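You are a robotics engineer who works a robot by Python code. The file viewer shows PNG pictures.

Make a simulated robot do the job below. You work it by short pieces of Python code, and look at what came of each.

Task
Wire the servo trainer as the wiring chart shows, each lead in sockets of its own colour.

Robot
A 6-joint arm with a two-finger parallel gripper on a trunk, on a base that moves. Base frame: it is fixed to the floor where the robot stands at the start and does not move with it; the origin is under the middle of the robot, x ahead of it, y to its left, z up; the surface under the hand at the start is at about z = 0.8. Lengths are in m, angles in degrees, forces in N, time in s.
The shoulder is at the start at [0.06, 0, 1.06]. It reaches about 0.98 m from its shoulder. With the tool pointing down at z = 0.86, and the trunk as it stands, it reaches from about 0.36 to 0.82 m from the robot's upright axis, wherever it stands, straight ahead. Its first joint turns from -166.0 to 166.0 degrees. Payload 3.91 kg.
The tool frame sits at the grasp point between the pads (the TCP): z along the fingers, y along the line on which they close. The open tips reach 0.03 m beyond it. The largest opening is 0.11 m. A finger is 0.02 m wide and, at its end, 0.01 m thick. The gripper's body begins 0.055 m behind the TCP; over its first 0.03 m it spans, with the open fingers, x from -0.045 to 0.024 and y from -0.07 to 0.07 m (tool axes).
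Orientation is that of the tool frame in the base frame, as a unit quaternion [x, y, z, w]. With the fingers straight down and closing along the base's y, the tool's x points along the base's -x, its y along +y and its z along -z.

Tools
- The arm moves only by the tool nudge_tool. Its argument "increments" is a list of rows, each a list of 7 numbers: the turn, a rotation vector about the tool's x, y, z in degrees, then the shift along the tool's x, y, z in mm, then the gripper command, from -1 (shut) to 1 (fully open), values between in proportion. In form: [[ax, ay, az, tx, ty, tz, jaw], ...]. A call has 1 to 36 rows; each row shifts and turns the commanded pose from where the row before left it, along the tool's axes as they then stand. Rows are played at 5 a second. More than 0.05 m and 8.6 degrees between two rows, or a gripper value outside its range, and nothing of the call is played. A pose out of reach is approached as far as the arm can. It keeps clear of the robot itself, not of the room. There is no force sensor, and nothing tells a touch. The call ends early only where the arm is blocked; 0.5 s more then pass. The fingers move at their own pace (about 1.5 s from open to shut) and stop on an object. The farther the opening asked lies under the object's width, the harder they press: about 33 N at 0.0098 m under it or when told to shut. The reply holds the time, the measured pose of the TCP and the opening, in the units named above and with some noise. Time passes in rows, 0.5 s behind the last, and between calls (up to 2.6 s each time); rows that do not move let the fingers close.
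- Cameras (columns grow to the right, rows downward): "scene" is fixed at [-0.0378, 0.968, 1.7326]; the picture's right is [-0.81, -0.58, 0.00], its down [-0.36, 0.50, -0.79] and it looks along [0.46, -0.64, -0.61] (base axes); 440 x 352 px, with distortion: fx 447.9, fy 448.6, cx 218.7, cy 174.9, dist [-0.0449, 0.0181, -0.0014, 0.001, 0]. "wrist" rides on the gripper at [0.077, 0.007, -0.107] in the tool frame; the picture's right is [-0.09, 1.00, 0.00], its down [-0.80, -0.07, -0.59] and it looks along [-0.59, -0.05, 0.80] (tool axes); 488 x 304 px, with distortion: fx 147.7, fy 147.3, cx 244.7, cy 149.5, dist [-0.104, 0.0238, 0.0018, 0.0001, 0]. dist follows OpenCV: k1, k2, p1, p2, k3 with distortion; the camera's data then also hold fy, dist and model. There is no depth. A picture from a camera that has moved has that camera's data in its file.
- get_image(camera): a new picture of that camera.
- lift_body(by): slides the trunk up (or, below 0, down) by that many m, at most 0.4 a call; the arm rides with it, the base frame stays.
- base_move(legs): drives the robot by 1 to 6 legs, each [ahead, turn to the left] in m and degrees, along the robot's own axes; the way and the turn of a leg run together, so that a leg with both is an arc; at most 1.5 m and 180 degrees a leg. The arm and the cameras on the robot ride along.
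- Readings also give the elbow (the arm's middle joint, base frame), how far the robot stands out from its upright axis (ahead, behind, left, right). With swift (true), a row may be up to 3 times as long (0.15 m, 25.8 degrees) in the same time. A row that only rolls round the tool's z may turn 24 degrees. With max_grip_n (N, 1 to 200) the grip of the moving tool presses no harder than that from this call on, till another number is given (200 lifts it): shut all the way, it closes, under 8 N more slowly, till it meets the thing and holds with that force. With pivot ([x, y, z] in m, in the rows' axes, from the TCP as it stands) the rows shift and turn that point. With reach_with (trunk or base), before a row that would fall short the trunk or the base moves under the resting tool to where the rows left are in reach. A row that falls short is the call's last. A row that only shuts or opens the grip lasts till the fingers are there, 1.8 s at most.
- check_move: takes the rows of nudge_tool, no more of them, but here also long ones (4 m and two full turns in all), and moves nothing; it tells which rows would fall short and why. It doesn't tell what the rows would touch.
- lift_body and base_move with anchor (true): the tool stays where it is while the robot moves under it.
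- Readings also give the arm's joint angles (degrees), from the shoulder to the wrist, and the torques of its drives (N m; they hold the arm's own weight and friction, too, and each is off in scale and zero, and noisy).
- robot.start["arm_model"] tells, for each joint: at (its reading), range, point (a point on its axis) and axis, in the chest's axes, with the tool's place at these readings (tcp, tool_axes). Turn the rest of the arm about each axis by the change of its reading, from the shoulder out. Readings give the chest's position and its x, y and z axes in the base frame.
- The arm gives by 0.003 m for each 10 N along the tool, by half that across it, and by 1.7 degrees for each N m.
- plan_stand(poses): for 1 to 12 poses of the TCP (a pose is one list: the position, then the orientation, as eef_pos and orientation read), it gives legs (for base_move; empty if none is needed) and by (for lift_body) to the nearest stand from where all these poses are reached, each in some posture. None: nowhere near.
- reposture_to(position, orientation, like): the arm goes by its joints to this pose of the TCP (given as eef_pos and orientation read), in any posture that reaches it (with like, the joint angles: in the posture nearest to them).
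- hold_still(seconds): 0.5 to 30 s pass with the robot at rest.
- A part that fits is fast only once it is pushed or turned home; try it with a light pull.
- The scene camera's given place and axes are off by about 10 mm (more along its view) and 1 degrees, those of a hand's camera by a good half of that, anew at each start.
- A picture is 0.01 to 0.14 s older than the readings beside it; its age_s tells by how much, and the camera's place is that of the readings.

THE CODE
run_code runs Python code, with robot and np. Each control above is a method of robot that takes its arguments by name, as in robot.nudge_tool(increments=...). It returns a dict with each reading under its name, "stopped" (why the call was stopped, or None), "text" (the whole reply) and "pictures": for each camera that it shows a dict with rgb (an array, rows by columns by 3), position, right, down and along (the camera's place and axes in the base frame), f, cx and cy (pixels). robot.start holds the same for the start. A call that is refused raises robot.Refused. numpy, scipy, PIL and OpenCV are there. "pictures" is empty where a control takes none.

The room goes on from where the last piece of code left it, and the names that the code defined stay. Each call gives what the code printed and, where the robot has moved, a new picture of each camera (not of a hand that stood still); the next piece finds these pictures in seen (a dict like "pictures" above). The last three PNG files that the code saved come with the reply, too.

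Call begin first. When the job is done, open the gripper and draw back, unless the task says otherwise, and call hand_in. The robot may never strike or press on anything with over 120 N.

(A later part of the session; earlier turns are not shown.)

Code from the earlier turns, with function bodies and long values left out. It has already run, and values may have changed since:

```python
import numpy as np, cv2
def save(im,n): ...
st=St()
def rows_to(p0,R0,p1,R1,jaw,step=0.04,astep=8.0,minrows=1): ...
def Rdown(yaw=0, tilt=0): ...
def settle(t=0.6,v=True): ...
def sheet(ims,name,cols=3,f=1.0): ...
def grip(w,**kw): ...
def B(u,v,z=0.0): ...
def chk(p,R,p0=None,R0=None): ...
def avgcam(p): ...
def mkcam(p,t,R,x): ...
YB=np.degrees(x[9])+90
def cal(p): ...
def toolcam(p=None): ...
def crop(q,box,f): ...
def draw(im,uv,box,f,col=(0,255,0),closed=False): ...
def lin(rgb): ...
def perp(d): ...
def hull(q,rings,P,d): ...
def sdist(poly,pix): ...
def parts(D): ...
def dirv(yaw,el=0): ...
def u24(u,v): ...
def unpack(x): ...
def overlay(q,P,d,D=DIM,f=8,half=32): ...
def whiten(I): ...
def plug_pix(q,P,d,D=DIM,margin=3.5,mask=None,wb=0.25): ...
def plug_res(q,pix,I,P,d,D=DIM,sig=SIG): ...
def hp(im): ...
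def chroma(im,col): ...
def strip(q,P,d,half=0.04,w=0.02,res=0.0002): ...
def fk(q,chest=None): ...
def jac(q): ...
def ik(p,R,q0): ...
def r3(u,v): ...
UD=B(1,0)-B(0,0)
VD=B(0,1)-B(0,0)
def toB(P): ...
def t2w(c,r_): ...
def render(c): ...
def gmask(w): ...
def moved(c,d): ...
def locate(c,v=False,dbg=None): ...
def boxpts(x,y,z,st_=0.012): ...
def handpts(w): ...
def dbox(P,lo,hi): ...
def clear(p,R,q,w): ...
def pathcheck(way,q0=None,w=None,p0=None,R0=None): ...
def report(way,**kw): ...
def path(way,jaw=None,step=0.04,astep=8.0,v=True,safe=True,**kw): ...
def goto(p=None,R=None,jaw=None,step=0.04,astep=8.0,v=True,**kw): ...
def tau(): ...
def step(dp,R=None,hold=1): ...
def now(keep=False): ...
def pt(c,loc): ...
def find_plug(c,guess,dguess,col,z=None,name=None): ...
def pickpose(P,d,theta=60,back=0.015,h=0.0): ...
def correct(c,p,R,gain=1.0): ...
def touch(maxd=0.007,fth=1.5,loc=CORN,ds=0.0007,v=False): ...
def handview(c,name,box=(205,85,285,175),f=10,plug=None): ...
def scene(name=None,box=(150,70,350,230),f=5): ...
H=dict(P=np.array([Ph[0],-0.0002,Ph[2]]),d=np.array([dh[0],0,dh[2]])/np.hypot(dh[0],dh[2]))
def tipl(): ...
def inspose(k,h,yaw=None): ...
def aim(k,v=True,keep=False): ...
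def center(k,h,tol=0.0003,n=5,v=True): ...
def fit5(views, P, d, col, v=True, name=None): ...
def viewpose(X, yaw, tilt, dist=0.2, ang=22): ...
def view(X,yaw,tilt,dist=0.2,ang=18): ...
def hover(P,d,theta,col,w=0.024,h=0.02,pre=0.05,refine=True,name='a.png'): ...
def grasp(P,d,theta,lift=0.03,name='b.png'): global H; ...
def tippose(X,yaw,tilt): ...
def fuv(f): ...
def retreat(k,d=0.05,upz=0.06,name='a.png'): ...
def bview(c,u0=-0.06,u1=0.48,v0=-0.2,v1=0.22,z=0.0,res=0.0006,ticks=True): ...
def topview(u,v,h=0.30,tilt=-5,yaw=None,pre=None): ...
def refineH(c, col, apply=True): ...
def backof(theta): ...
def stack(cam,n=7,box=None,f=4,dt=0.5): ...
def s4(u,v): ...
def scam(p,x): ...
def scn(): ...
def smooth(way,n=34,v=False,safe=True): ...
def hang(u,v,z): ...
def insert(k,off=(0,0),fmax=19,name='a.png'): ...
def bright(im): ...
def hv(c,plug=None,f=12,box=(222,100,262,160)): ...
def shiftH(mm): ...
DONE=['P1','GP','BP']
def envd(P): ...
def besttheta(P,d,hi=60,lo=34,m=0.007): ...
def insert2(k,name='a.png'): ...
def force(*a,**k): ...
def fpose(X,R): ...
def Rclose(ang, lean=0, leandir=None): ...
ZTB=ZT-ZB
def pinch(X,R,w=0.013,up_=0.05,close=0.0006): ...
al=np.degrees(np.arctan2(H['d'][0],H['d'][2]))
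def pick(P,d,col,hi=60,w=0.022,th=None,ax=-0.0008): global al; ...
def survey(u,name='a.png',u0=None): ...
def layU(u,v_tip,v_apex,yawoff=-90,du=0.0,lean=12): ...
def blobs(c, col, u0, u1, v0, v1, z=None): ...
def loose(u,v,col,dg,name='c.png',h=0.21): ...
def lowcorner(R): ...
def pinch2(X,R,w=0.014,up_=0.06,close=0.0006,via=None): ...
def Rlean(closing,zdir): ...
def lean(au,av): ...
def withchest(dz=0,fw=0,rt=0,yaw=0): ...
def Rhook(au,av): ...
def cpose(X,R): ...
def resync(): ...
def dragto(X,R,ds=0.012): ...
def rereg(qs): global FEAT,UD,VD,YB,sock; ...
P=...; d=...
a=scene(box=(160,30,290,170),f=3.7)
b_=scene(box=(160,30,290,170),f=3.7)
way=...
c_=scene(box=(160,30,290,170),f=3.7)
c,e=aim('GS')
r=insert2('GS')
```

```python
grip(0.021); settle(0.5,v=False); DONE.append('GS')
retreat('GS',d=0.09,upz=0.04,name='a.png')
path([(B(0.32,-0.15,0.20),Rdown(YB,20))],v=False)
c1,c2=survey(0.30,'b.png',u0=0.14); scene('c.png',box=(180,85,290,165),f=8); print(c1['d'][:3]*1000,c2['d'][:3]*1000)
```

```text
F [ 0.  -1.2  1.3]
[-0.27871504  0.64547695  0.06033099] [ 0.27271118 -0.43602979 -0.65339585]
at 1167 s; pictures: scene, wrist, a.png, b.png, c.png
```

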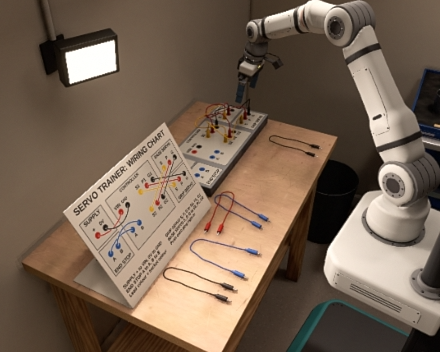

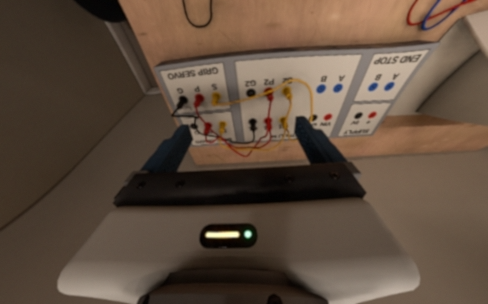

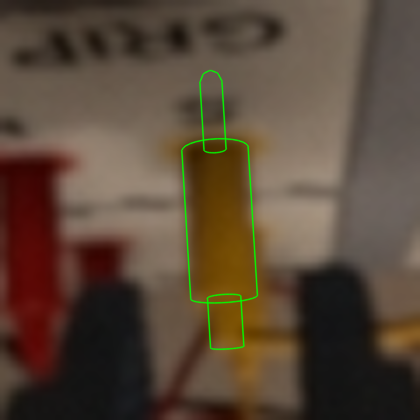

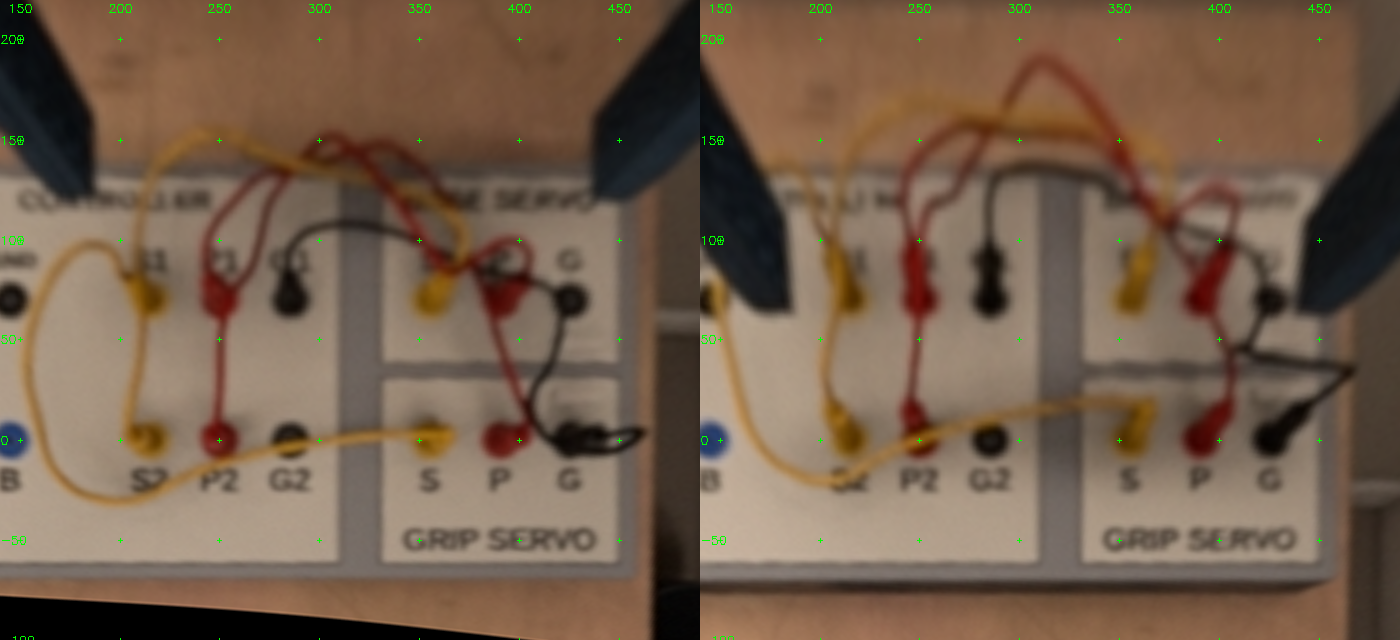

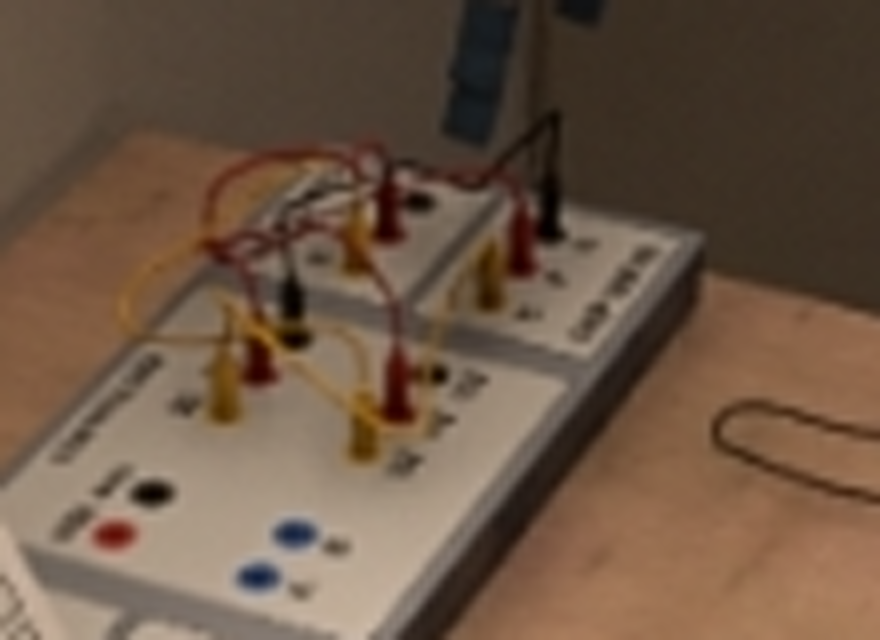

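```python
grip(0.022)
P,d,c=loose(0.323,-0.287,'black',-VD,name='c.png')
pick(P,d,'black')
way=[tippose(B(0.31,-0.29,0.07),YB-5,-35),tippose(B(0.28,-0.2,0.10),YB-10,5),tippose(B(0.275,-0.10,0.05),YB-5,al),tippose(B(0.285,-0.045,0.012),YB,al)]
report(way); smooth(way,36); settle(0.5,v=False); scene('c.png',box=(170,80,330,190),f=5)
c,e=aim('G2'); handview(c,'a.png',box=(130,30,360,175),f=4,plug=(H['P'],H['d']))
```

```text
locate: few features 0
plug front [ 0.4134 -0.2885  0.8067] dir -177.8 score 0.87
uv [ 0.321 -0.303 -0.034]
theta 60 {'body-table': 12, 'fing-table': -1} [ 26.  65.   0.  78. -24.  94. -17.]
plug front [ 0.4112 -0.2876  0.8067] dir -178.1 score 0.78
shift mm [-2.2  0.9  0. ]
{'body-table': 12, 'fing-table': -1} qmin [ 26.  63.   0.  78. -24.  94. -17.] qmax [ 26.  65.   0.  79. -24.  94. -17.] min|q6| 94 step 1 ikerr 0.0001
touch [1.4 1.5 3.6] corner [ 0.4276 -0.2871  0.7998]
open 0.0106
{'P': array([ 0.00362712, -0.0002    ,  0.04000283]), 'd': array([0.50034869, 0.        , 0.86582399])}
open 0.0106
front edge shift mm -3.4
{'fing-board': 31, 'fing-plugs': 40} qmin [ 25.  23.   0.  80. -24.  18. -82.] qmax [ 28.  61.   0. 114.  55.  95. -17.] min|q6| 18 step 20 ikerr 0.0001
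tip-sock u,v,z mm [  0.08 -45.86   9.24] n 22 rms 0.11 axis [-0.2 -0.1]
at 1190 s; pictures: scene, wrist, b.png, c.png, a.png
```

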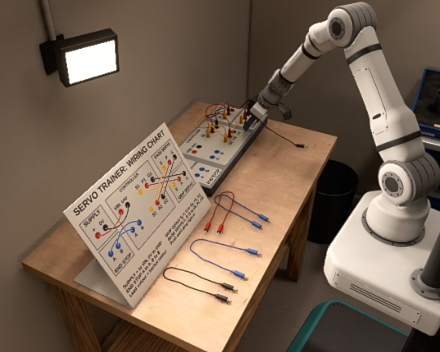

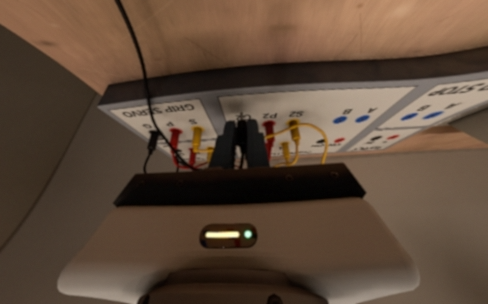

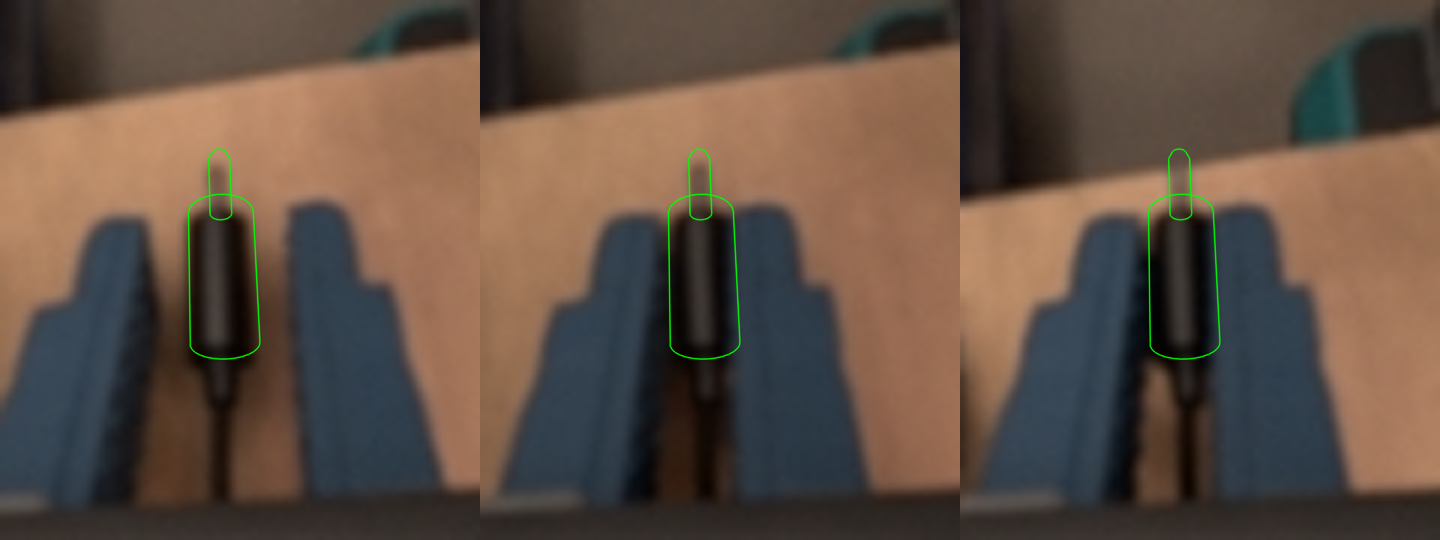

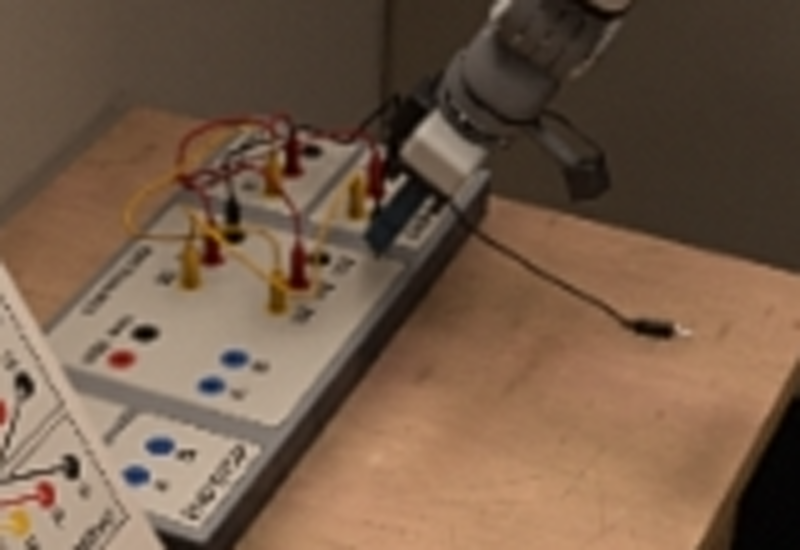

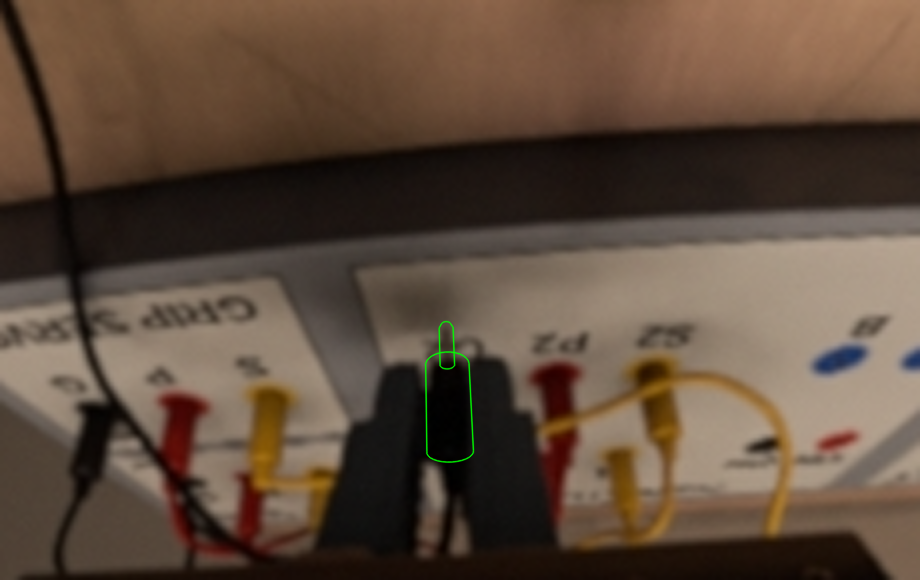

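```python
H['P']=H['P']-H['d']*0.001
c,e=aim('G2'); step([0,0,0.0045-e[2]],hold=2); c,e=aim('G2')
path([(st.p-e*[1,1,0]+UD*0.003+VD*0.016,st.R)],step=0.006,v=False); settle(0.5,v=False); c,e=aim('G2'); a=handview(c,None,box=(170,60,320,175),f=4.5)
path([(st.p-e*[1,1,0],st.R)],step=0.006,v=False); settle(0.5,v=False); c,e=aim('G2'); b_=handview(c,None,box=(170,60,320,175),f=4.5)
sheet([a,b_],'a.png',2); scene('b.png',box=(180,90,280,160),f=8)
```

```text
tip-sock u,v,z mm [  0.08 -45.85  10.22] n 22 rms 0.12 axis [-0.2 -0.1]
tip-sock u,v,z mm [  0.08 -45.89   4.24] n 19 rms 0.14 axis [-0.2 -0.1]
tip-sock u,v,z mm [ 3.38 13.7   4.77] n 18 rms 0.07 axis [-0.2 -0.1]
tip-sock u,v,z mm [1.14 0.94 5.11] n 19 rms 0.06 axis [-0.2 -0.1]
at 1200 s; pictures: scene, wrist, a.png, b.png
```

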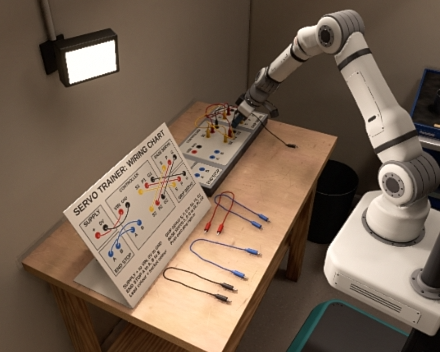

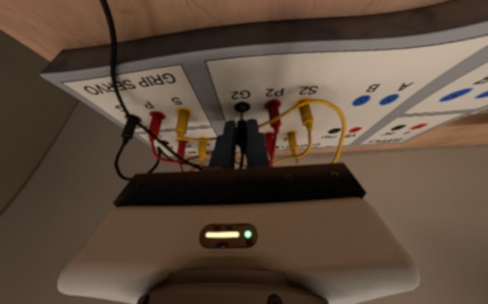

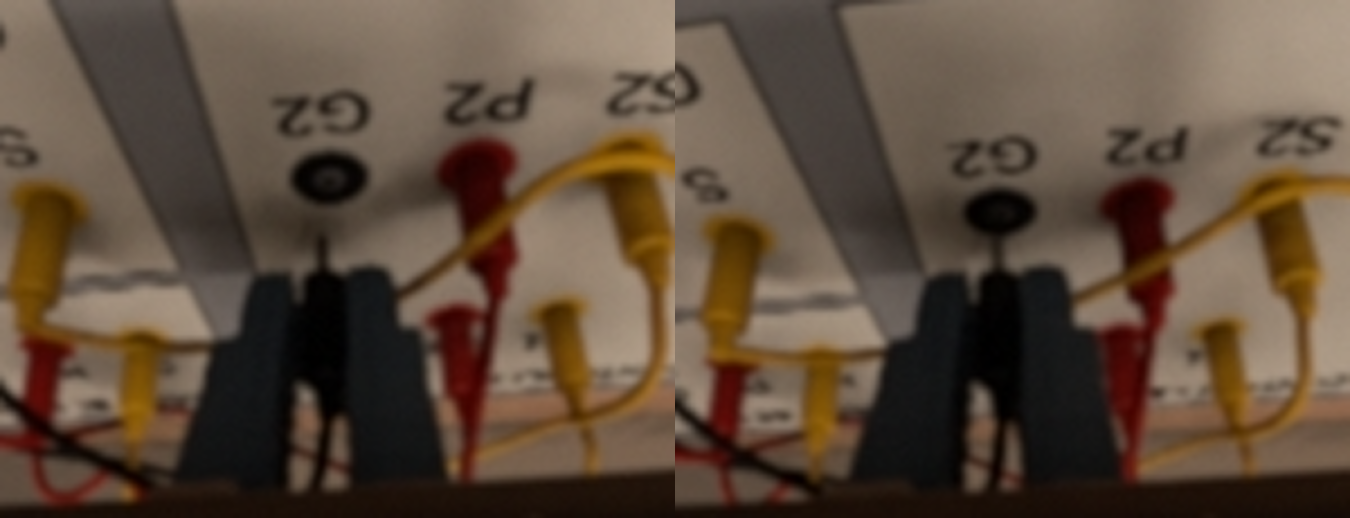

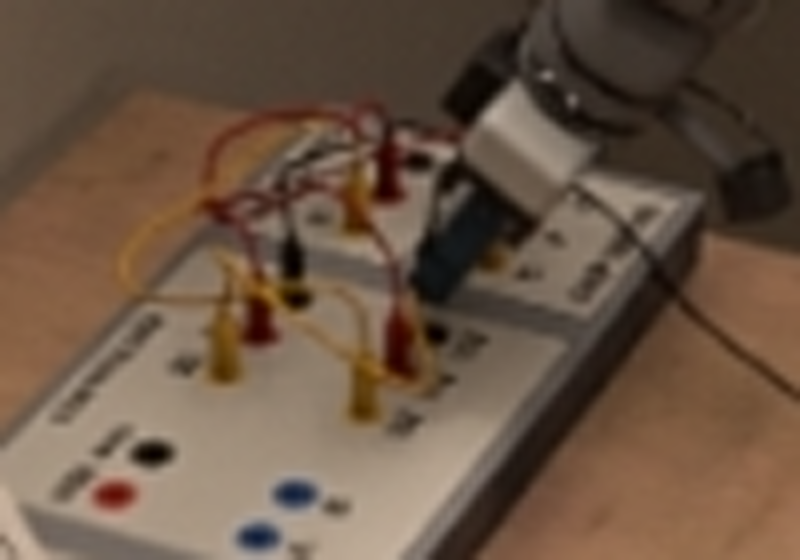

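```python
import inspect
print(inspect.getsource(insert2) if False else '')
r=insert2('G2')
print(r, DONE)
```

```text
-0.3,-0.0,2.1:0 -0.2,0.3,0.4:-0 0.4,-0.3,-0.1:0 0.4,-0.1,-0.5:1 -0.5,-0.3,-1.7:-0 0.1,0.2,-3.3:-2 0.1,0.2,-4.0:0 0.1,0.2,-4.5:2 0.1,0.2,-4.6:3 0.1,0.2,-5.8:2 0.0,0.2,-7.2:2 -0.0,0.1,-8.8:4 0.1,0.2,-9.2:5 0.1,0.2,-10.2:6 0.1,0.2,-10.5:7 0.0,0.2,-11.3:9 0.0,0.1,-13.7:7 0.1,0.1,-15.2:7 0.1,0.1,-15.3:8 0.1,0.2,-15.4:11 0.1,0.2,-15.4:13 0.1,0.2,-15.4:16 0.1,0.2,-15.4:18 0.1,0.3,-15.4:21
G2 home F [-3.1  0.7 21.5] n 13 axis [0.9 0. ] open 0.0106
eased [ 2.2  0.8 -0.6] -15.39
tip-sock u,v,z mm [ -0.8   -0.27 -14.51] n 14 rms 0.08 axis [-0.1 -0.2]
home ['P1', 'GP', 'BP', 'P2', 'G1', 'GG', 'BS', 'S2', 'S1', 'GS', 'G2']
at 1222 s; pictures: scene, wrist, a.png
```

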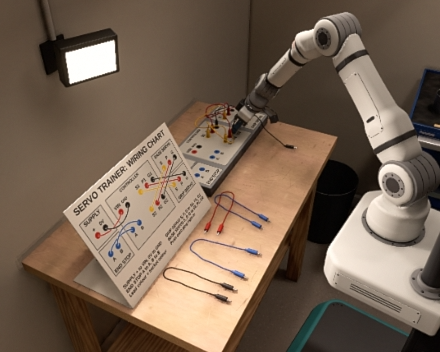

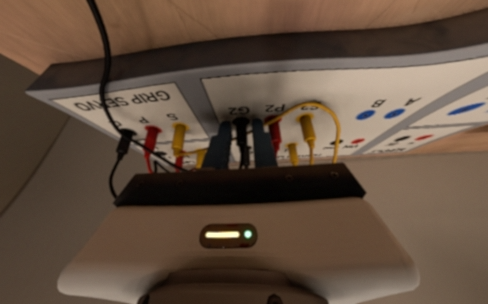

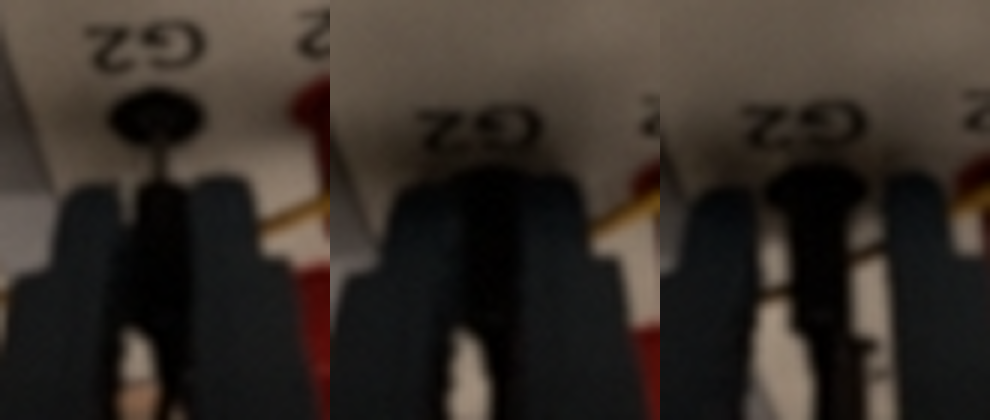

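```python
import inspect
retreat('G2',d=0.07)
```

```text
F [-0.4 -1.   1.6]
at 1226 s; pictures: scene, wrist, a.png
```

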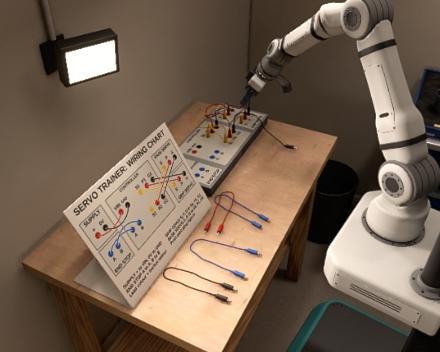

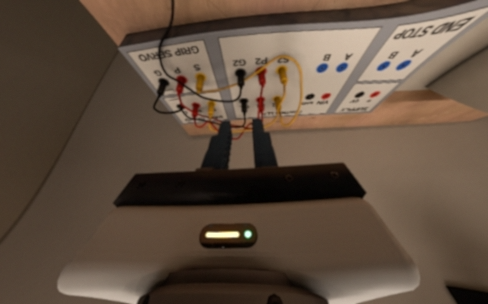

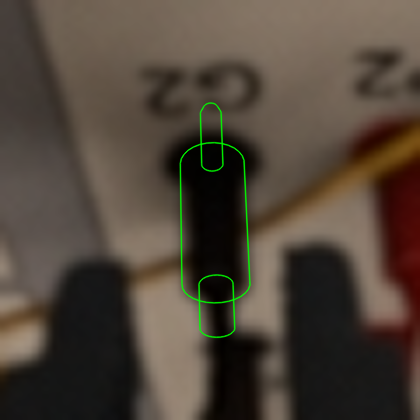

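```python
grip(0.11)
P,d,c=loose(0.36,-0.22,'black',-VD)
```

```text
plug front [ 0.4989 -0.2901  0.8067] dir -162.8 score 0.85
uv [ 0.336 -0.219 -0.034]
at 1230 s; pictures: scene, wrist, c.png
```

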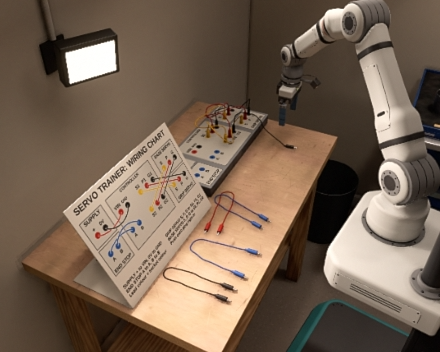

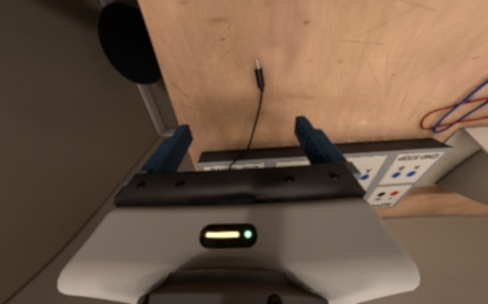

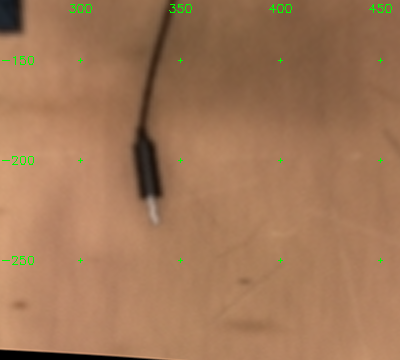

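```python
Pk,dk=P.copy(),d.copy()
goto(st.p+[0,0,0.08],v=False)
c1,c2=survey(0.36,'a.png',u0=0.16)
scene('b.png',box=(180,80,300,170),f=7)
```

```text
Traceback (most recent call last):
  File "code75", line 3, in survey
    grip(0.11); c1=topview(u,-0.02,0.31,0); c2=topview(u,-0.13,0.28,10); u0=u-0.17 if u0 is None else u0
                   ~~~~~~~^^^^^^^^^^^^^^^^
  File "code39", line 12, in topview
    path((pre or [])+[(p,R)],v=False,step=0.035); settle(0.6,v=False); return locate(now(True))
    ~~~~^^^^^^^^^^^^^^^^^^^^^^^^^^^^^^^^^^^^^^^^
  File "code23", line 53, in path
    return play(rows,p0,R0,v=v,**kw)
  File "code14", line 16, in play
    raise RuntimeError('unreachable: '+c['text'])
RuntimeError: unreachable: would fall short: row 7 (row 7: the arm is stretched; short by 0.01 m and 0.0 degrees; the last pose is in reach with the trunk moved by 0.05 m; with reach_with the robot looks for a place from which the rows are in reach)
at 1231 s; pictures: scene, wrist
```

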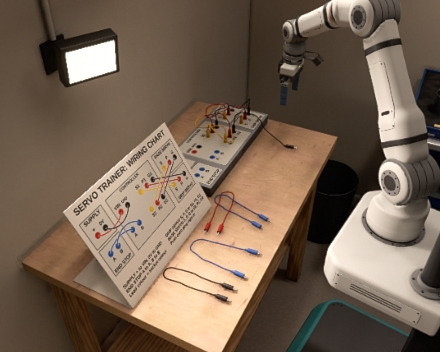

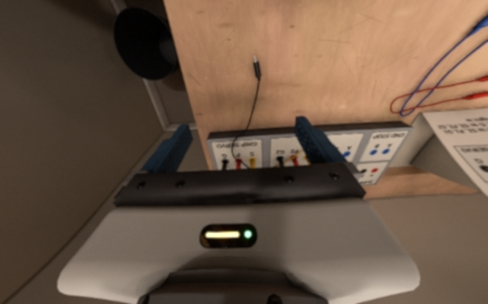

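```python
c1=topview(0.38,-0.06,0.26,10); c2=topview(0.38,-0.15,0.25,22)
sheet([bview(c,0.2,0.52,-0.1,0.2,res=0.0005) for c in (c1,c2)],'a.png',2)
scene('b.png',box=(180,80,300,170),f=7)
print(st.last['text'])
```

```text
time_s: 1235.0
eef_pos: [0.6763, -0.3066, 1.0129]
orientation: [-0.074, 0.979, 0.013, 0.189]
opening: 0.1099
joint angles: [30.3, 39.4, 0.0, 78.7, 18.7, 46.0, -50.1]
joint torques: [-1.13, -20.27, 0.4, -9.31, 0.43, -0.41, 0.07]
elbow: [0.3054, -0.1425, 1.3488]
trunk travel left (down, up): [-0.485, 0.125]
robot x, y, heading: [-0.0004, 0.0033, 0.4]
stands out: [0.706, 0.26, 0.263, 0.38]
chest position: [0.0007, -0.0003, 1.0599]
chest axes: [[1.0, 0.0, -0.0002], [0.0, 1.0, 0.0], [0.0002, 0.0, 1.0]]
at 1235 s; pictures: scene, wrist, a.png, b.png
```

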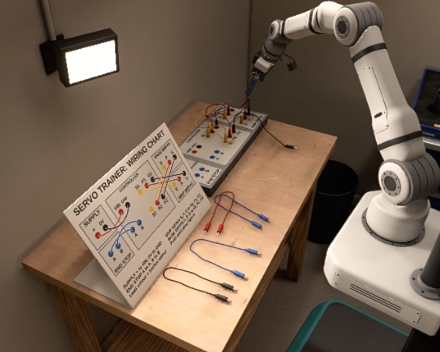

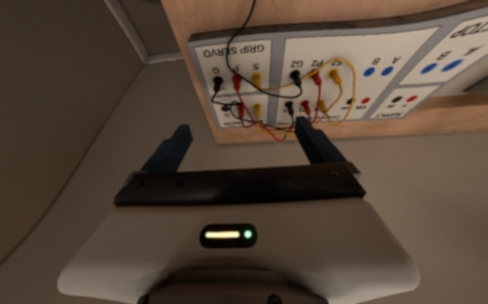

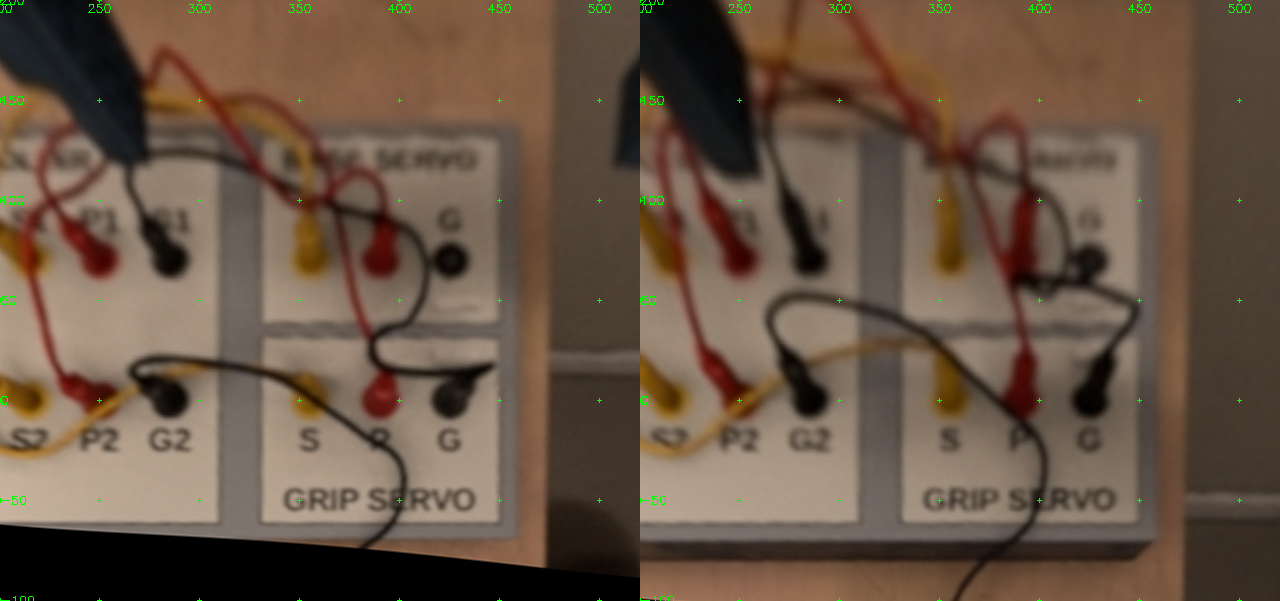

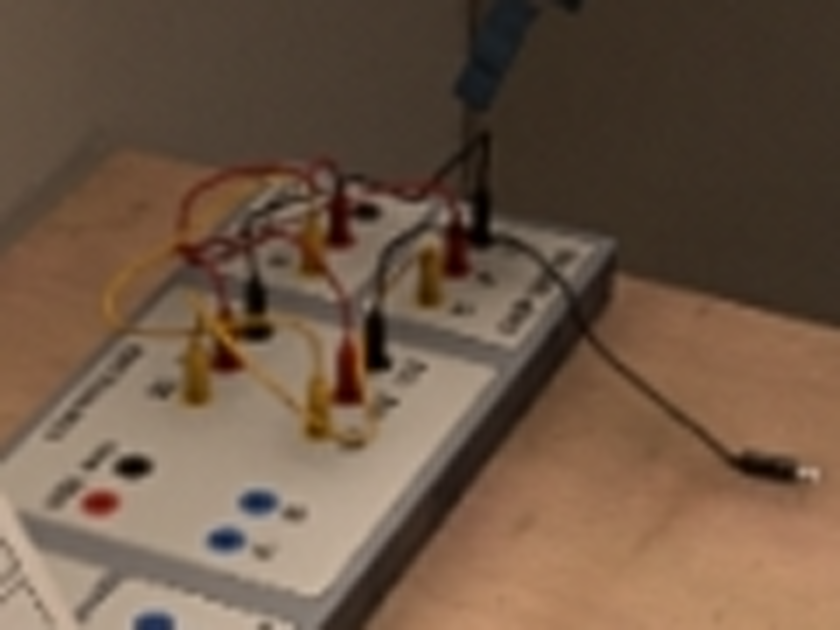

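```python
topview(0.35,-0.22,0.23,0)
pick(Pk,dk,'black')
print(al,H)
for yo in (0,20,40,50,60,75,90):
    p,R=inspose('BG',-0.015,YB+yo); q,e=ik(p,R,pathcheck([(p+[0,0,0.08],R)])[1][-1]); print(yo,np.round(q),round(e,4),{k:round(float(v)*1000) for k,v in clear(p,R,q,0.012).items() if v<0.05})
```

```text
theta 54 {'body-table': 21, 'fing-table': -1, 'body-board': 8, 'arm-plugs': 24, 'body-plugs': 39} [ 20.  67.   0.  68. -29.  92. -25.]
plug front [ 0.4983 -0.2906  0.8067] dir -162.0 score 0.8
shift mm [-0.6 -0.6  0. ]
{'body-table': 21, 'fing-table': -1, 'body-board': 8, 'arm-plugs': 24, 'body-plugs': 39} qmin [ 20.  65.   0.  69. -30.  92. -26.] qmax [ 20.  67.   0.  69. -29.  93. -25.] min|q6| 92 step 1 ikerr 0.0001
touch [-1.3  1.6  3.2] corner [ 0.5153 -0.2853  0.7997]
open 0.0109
{'P': array([ 0.00539619, -0.0002    ,  0.03954629]), 'd': array([0.58994412, 0.        , 0.80744407])}
open 0.0109
front edge shift mm -1.2
36.15304310499413 {'P': array([ 0.00492423, -0.0002    ,  0.03890033]), 'd': array([0.58994412, 0.        , 0.80744407])}
0 [ 31.  61.   0.  63.  43.  34. -71.] 0.0001 {'fing-table': 44, 'fing-board': 4, 'body-plugs': 27, 'fing-plugs': 13}
20 [ 33.  68.   0.  48.  41.  52. -85.] 0.0 {'fing-table': 44, 'fing-board': 4, 'body-plugs': 27, 'fing-plugs': 11}
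40 [ 34.  94.   0.  -5.  35.  86. -84.] 0.0069 {'fing-table': 44, 'fing-board': 4, 'body-plugs': 30, 'fing-plugs': 13}
50 [ 34.  86.   0.  12.  35.  85. -97.] 0.0356 {'fing-table': 44, 'fing-board': 4, 'body-plugs': 35, 'fing-plugs': 15}
60 [  34.   81.    0.   21.   33.   87. -107.] 0.0575 {'fing-table': 44, 'fing-board': 4, 'body-plugs': 41, 'fing-plugs': 18}
75 [  33.   85.    0.   13.   29.   98. -118.] 0.0942 {'fing-table': 44, 'fing-board': 4, 'fing-plugs': 21}
90 [  32.   85.    0.   13.   24.  105. -131.] 0.1254 {'fing-table': 44, 'fing-board': 4, 'fing-plugs': 23}
at 1246 s; pictures: scene, wrist, a.png, b.png
```

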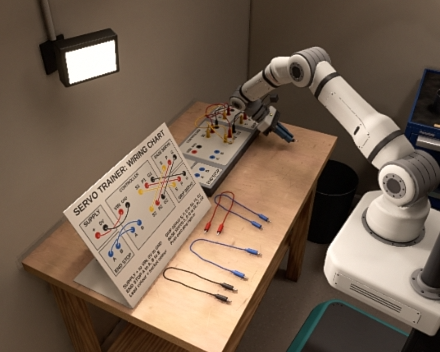

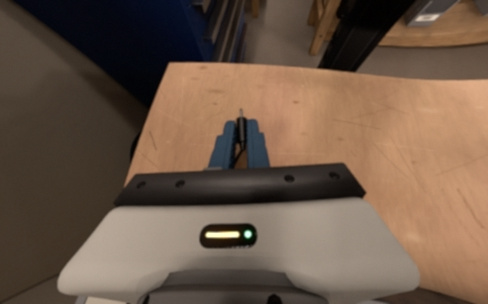

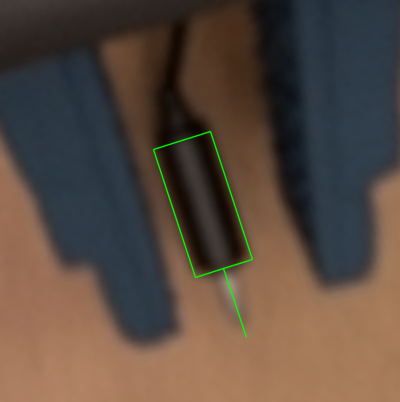

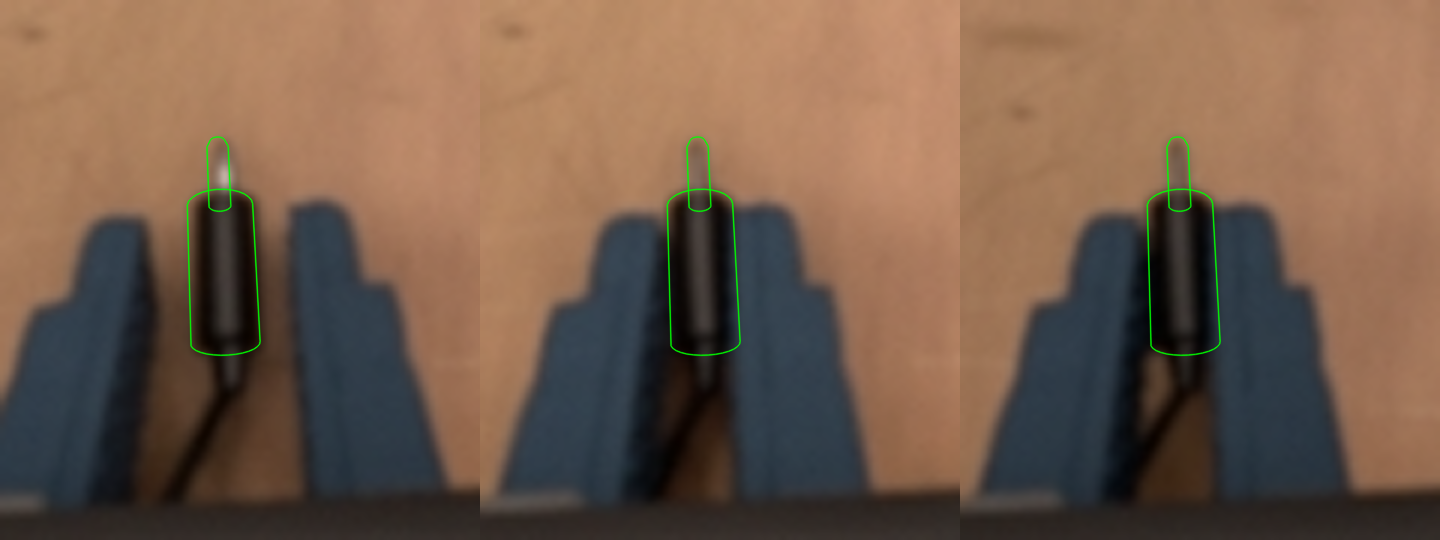

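```python
way=[tippose(B(0.35,-0.20,0.06),YB+5,-45),tippose(B(0.36,-0.14,0.15),YB,-10),tippose(B(0.38,-0.05,0.20),YB,20),tippose(B(0.41,0.05,0.19),YB+10,al),tippose(B(0.44,0.085,0.13),YB+15,al)]
report(way)
way2=way+[tippose(B(0.445,0.085,0.02),YB+20,al),inspose('BG',0.008,YB+25)]
report(way2)
print(robot.check_move(increments=sum([rows_to(a[0],a[1],b[0],b[1],st.jaw,0.3,60) for a,b in zip([(st.p,st.R)]+way2[:-1],way2)],[]))['text'])
```

```text
{} qmin [ 20.  35.   0.  37. -30.  55. -68.] qmax [ 33.  63.   0.  73.  34.  96. -27.] min|q6| 55 step 7 ikerr 0.0
{'fing-board': 27, 'fing-plugs': 15} qmin [ 20.  35.   0.  34. -30.  55. -86.] qmax [ 34.  73.   0.  73.  39.  96. -27.] min|q6| 55 step 7 ikerr 0.0
every row is in reach
at 1246 s; pictures: scene, wrist
```

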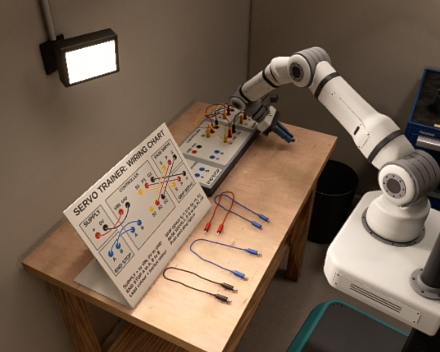

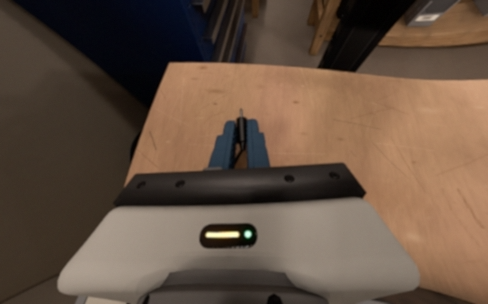

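```python
smooth(way,36); settle(0.6,v=False)
c=now(); sheet([scene(None,box=(180,70,300,160),f=6),handview(c,None,box=(150,40,340,180),f=4)],'a.png',2)
```

```text
Traceback (most recent call last):
  File "code120", line 2, in <module>
    c=now(); sheet([scene(None,box=(180,70,300,160),f=6),handview(c,None,box=(150,40,340,180),f=4)],'a.png',2)
             ~~~~~^^^^^^^^^^^^^^^^^^^^^^^^^^^^^^^^^^^^^^^^^^^^^^^^^^^^^^^^^^^^^^^^^^^^^^^^^^^^^^^^^^^^^^^^^^^^
  File "code5", line 13, in sheet
    save(np.vstack([np.hstack(ims[i:i+cols]) for i in range(0,len(ims),cols)]),name)
                    ~~~~~~~~~^^^^^^^^^^^^^^^
ValueError: all the input array dimensions except for the concatenation axis must match exactly, but along dimension 0, the array at index 0 has size 540 and the array at index 1 has size 560
at 1254 s; pictures: scene, wrist
```

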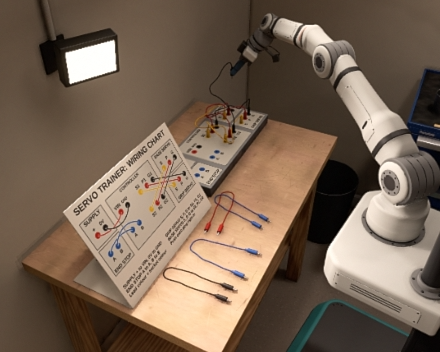

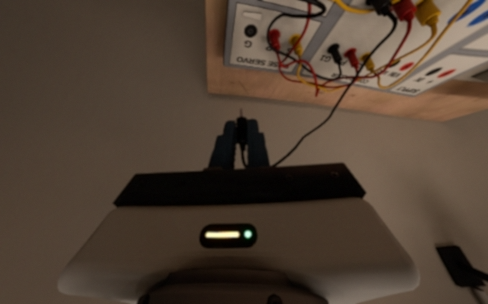

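```python
def pair(a,b,name):
    h=max(a.shape[0],b.shape[0]); pad=lambda x:np.pad(x,((0,h-x.shape[0]),(0,0),(0,0)))
    save(np.hstack([pad(a),pad(b)]),name)
def look(name='a.png',sb=(180,70,300,160),hb=(150,40,340,180)):
    c=now(); pair(scene(None,box=sb,f=6),handview(c,None,box=hb,f=4),name); return c
smooth([tippose(B(0.445,0.085,0.06),YB+20,al),tippose(B(0.445,0.08,0.014),YB+25,al),inspose('BG',0.008,YB+25)],24); settle(0.6,v=False)
c,e=aim('BG'); look()
```

```text
tip-sock u,v,z mm [ 1.53 -2.57  5.32] n 8 rms 0.18 axis [-0.1 -0.1]
at 1260 s; pictures: scene, wrist, a.png
```

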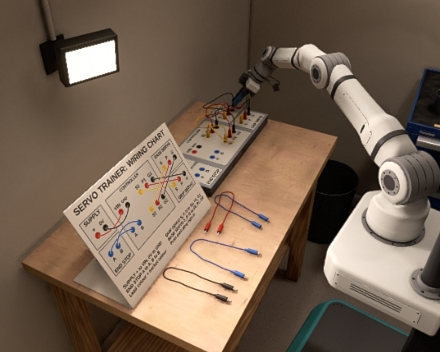

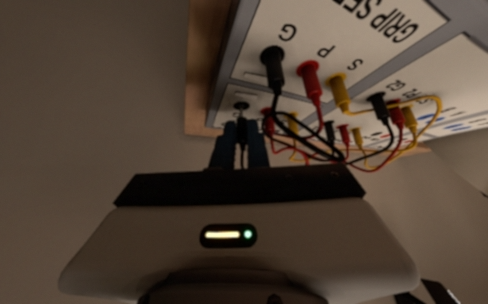

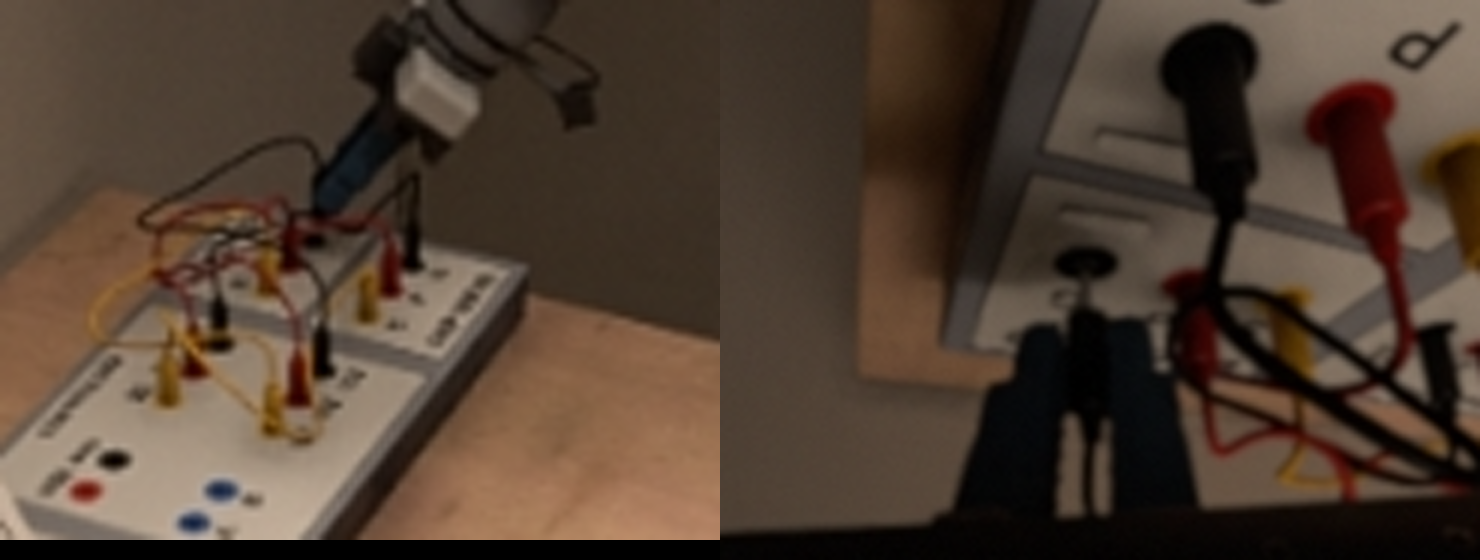

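```python
r=insert2('BG'); print(r)
if r=='home': retreat('BG',d=0.06,name='b.png')
```

```text
Traceback (most recent call last):
  File "code122", line 1, in <module>
    r=insert2('BG'); print(r)
  File "code60", line 9, in insert2
    r=insert(k,name=name)
  File "code49", line 14, in insert
    if c['n']<6: raise RuntimeError('poor locate')
                 ^^^^^^^^^^^^^^^^^^^^^^^^^^^^^^^^^
RuntimeError: poor locate
at 1263 s; pictures: scene, wrist
```

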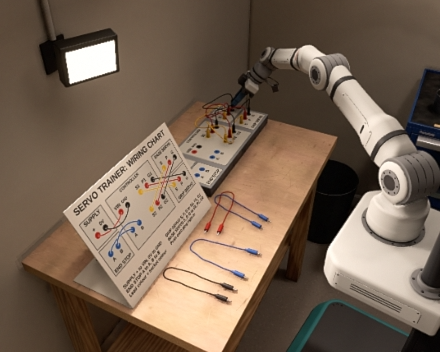

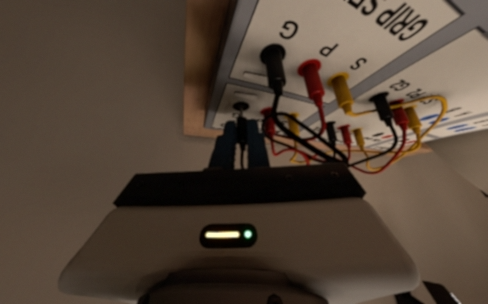

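```python
for i in range(3): c,e=aim('BG')
handview(c,'a.png',box=(205,80,285,160),f=10,plug=True) if False else handview(c,'a.png',box=(205,80,285,160),f=10)
```

```text
tip-sock u,v,z mm [0.24 0.25 2.68] n 5 rms 0.2 axis [-0.1 -0.2]
tip-sock u,v,z mm [0.12 0.29 2.58] n 5 rms 0.25 axis [-0.1 -0.2]
tip-sock u,v,z mm [0.25 0.24 2.68] n 5 rms 0.2 axis [-0.1 -0.2]
at 1263 s; pictures: a.png
```

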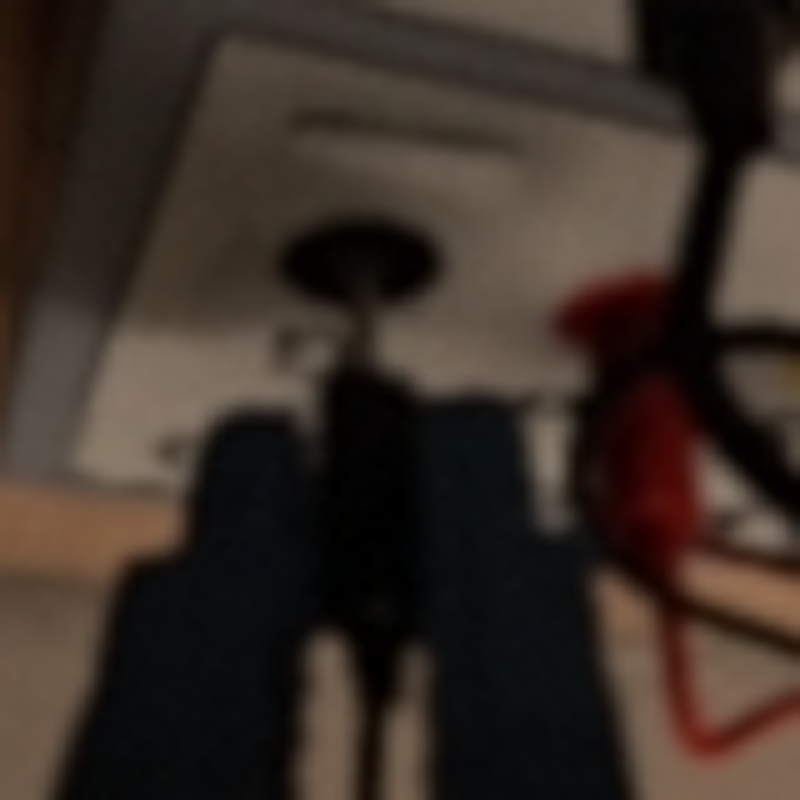

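```python
src_insert=inspect.getsource(insert).replace("c['n']<6","c['n']<NMIN"); NMIN=4
exec(src_insert)
r=insert2('BG'); print(r)
if r=='home': retreat('BG',d=0.06,name='b.png')
```

```text
-0.2,-0.0,2.2:0 -0.1,0.3,0.2:-0 0.8,0.8,-0.1:0 0.1,-0.0,-0.6:-0 -0.4,-0.1,-1.5:0 -0.0,0.3,-2.6:1 0.2,0.2,-3.3:2 -0.3,0.5,-3.9:3 0.2,0.3,-4.2:3 -0.3,0.5,-5.0:4 -0.2,0.5,-7.0:3 -0.1,0.5,-7.3:4 -0.3,0.5,-8.1:6 -0.1,0.5,-8.5:7 0.0,0.5,-8.6:8 -0.2,0.5,-10.0:11 -0.3,0.5,-12.2:8 -0.3,0.5,-13.4:8 -0.2,0.5,-14.0:10 -0.3,0.6,-14.1:12 -0.3,0.6,-14.1:14 -0.3,0.6,-14.1:17 -0.3,0.6,-14.1:20
BG home F [-2.8 -0.2 19.7] n 5 axis [0.9 0.2] open 0.0109
eased [ 1.1 -2.9 -0.1] -14.12
tip-sock u,v,z mm [ -0.5    1.12 -13.37] n 5 rms 0.05 axis [0.1 0.1]
home
F [ 0.2  0.3 -0.3]
at 1286 s; pictures: scene, wrist, a.png, b.png
```

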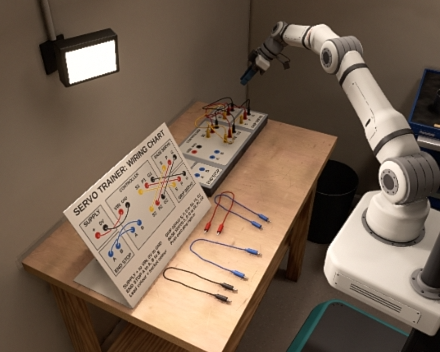

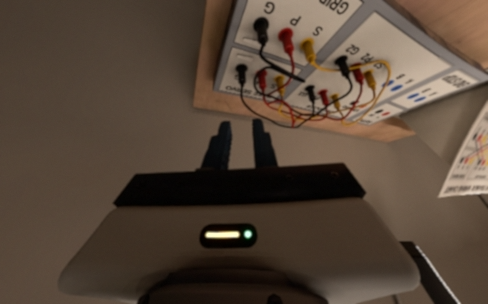

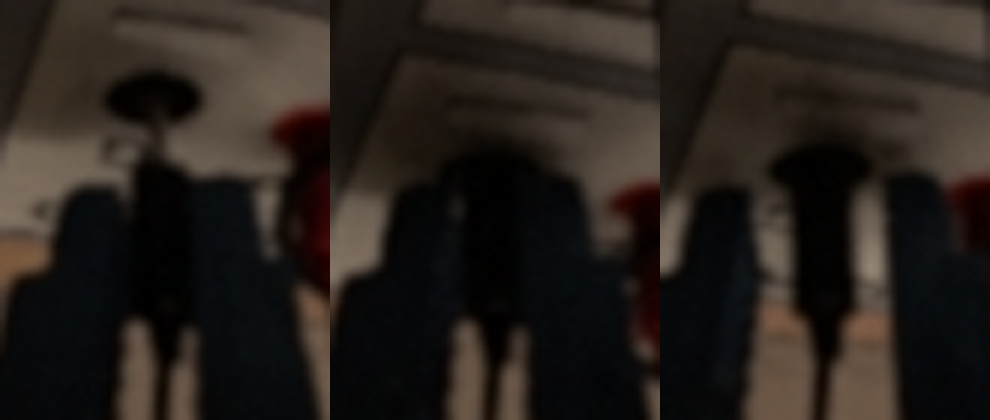

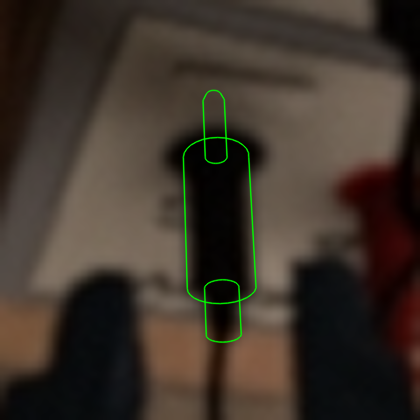

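```python
goto(st.p+[-0.05,0,0.06],v=False)
grip(0.11)
c1=topview(0.10,-0.10,0.30,5)
c2=topview(-0.10,-0.22,0.33,0)
c3=topview(-0.25,-0.26,0.33,0)
save(bview(c1,-0.08,0.30,-0.12,0.16,res=0.0005),'a.png')
save(bview(c2,-0.32,0.12,-0.34,-0.04,z=ZTB+0.003,res=0.0005),'b.png')
save(bview(c3,-0.46,-0.02,-0.34,-0.04,z=ZTB+0.003,res=0.0005),'c.png')
```

```text
locate: few features 2
at 1296 s; pictures: scene, wrist, a.png, b.png, c.png
```

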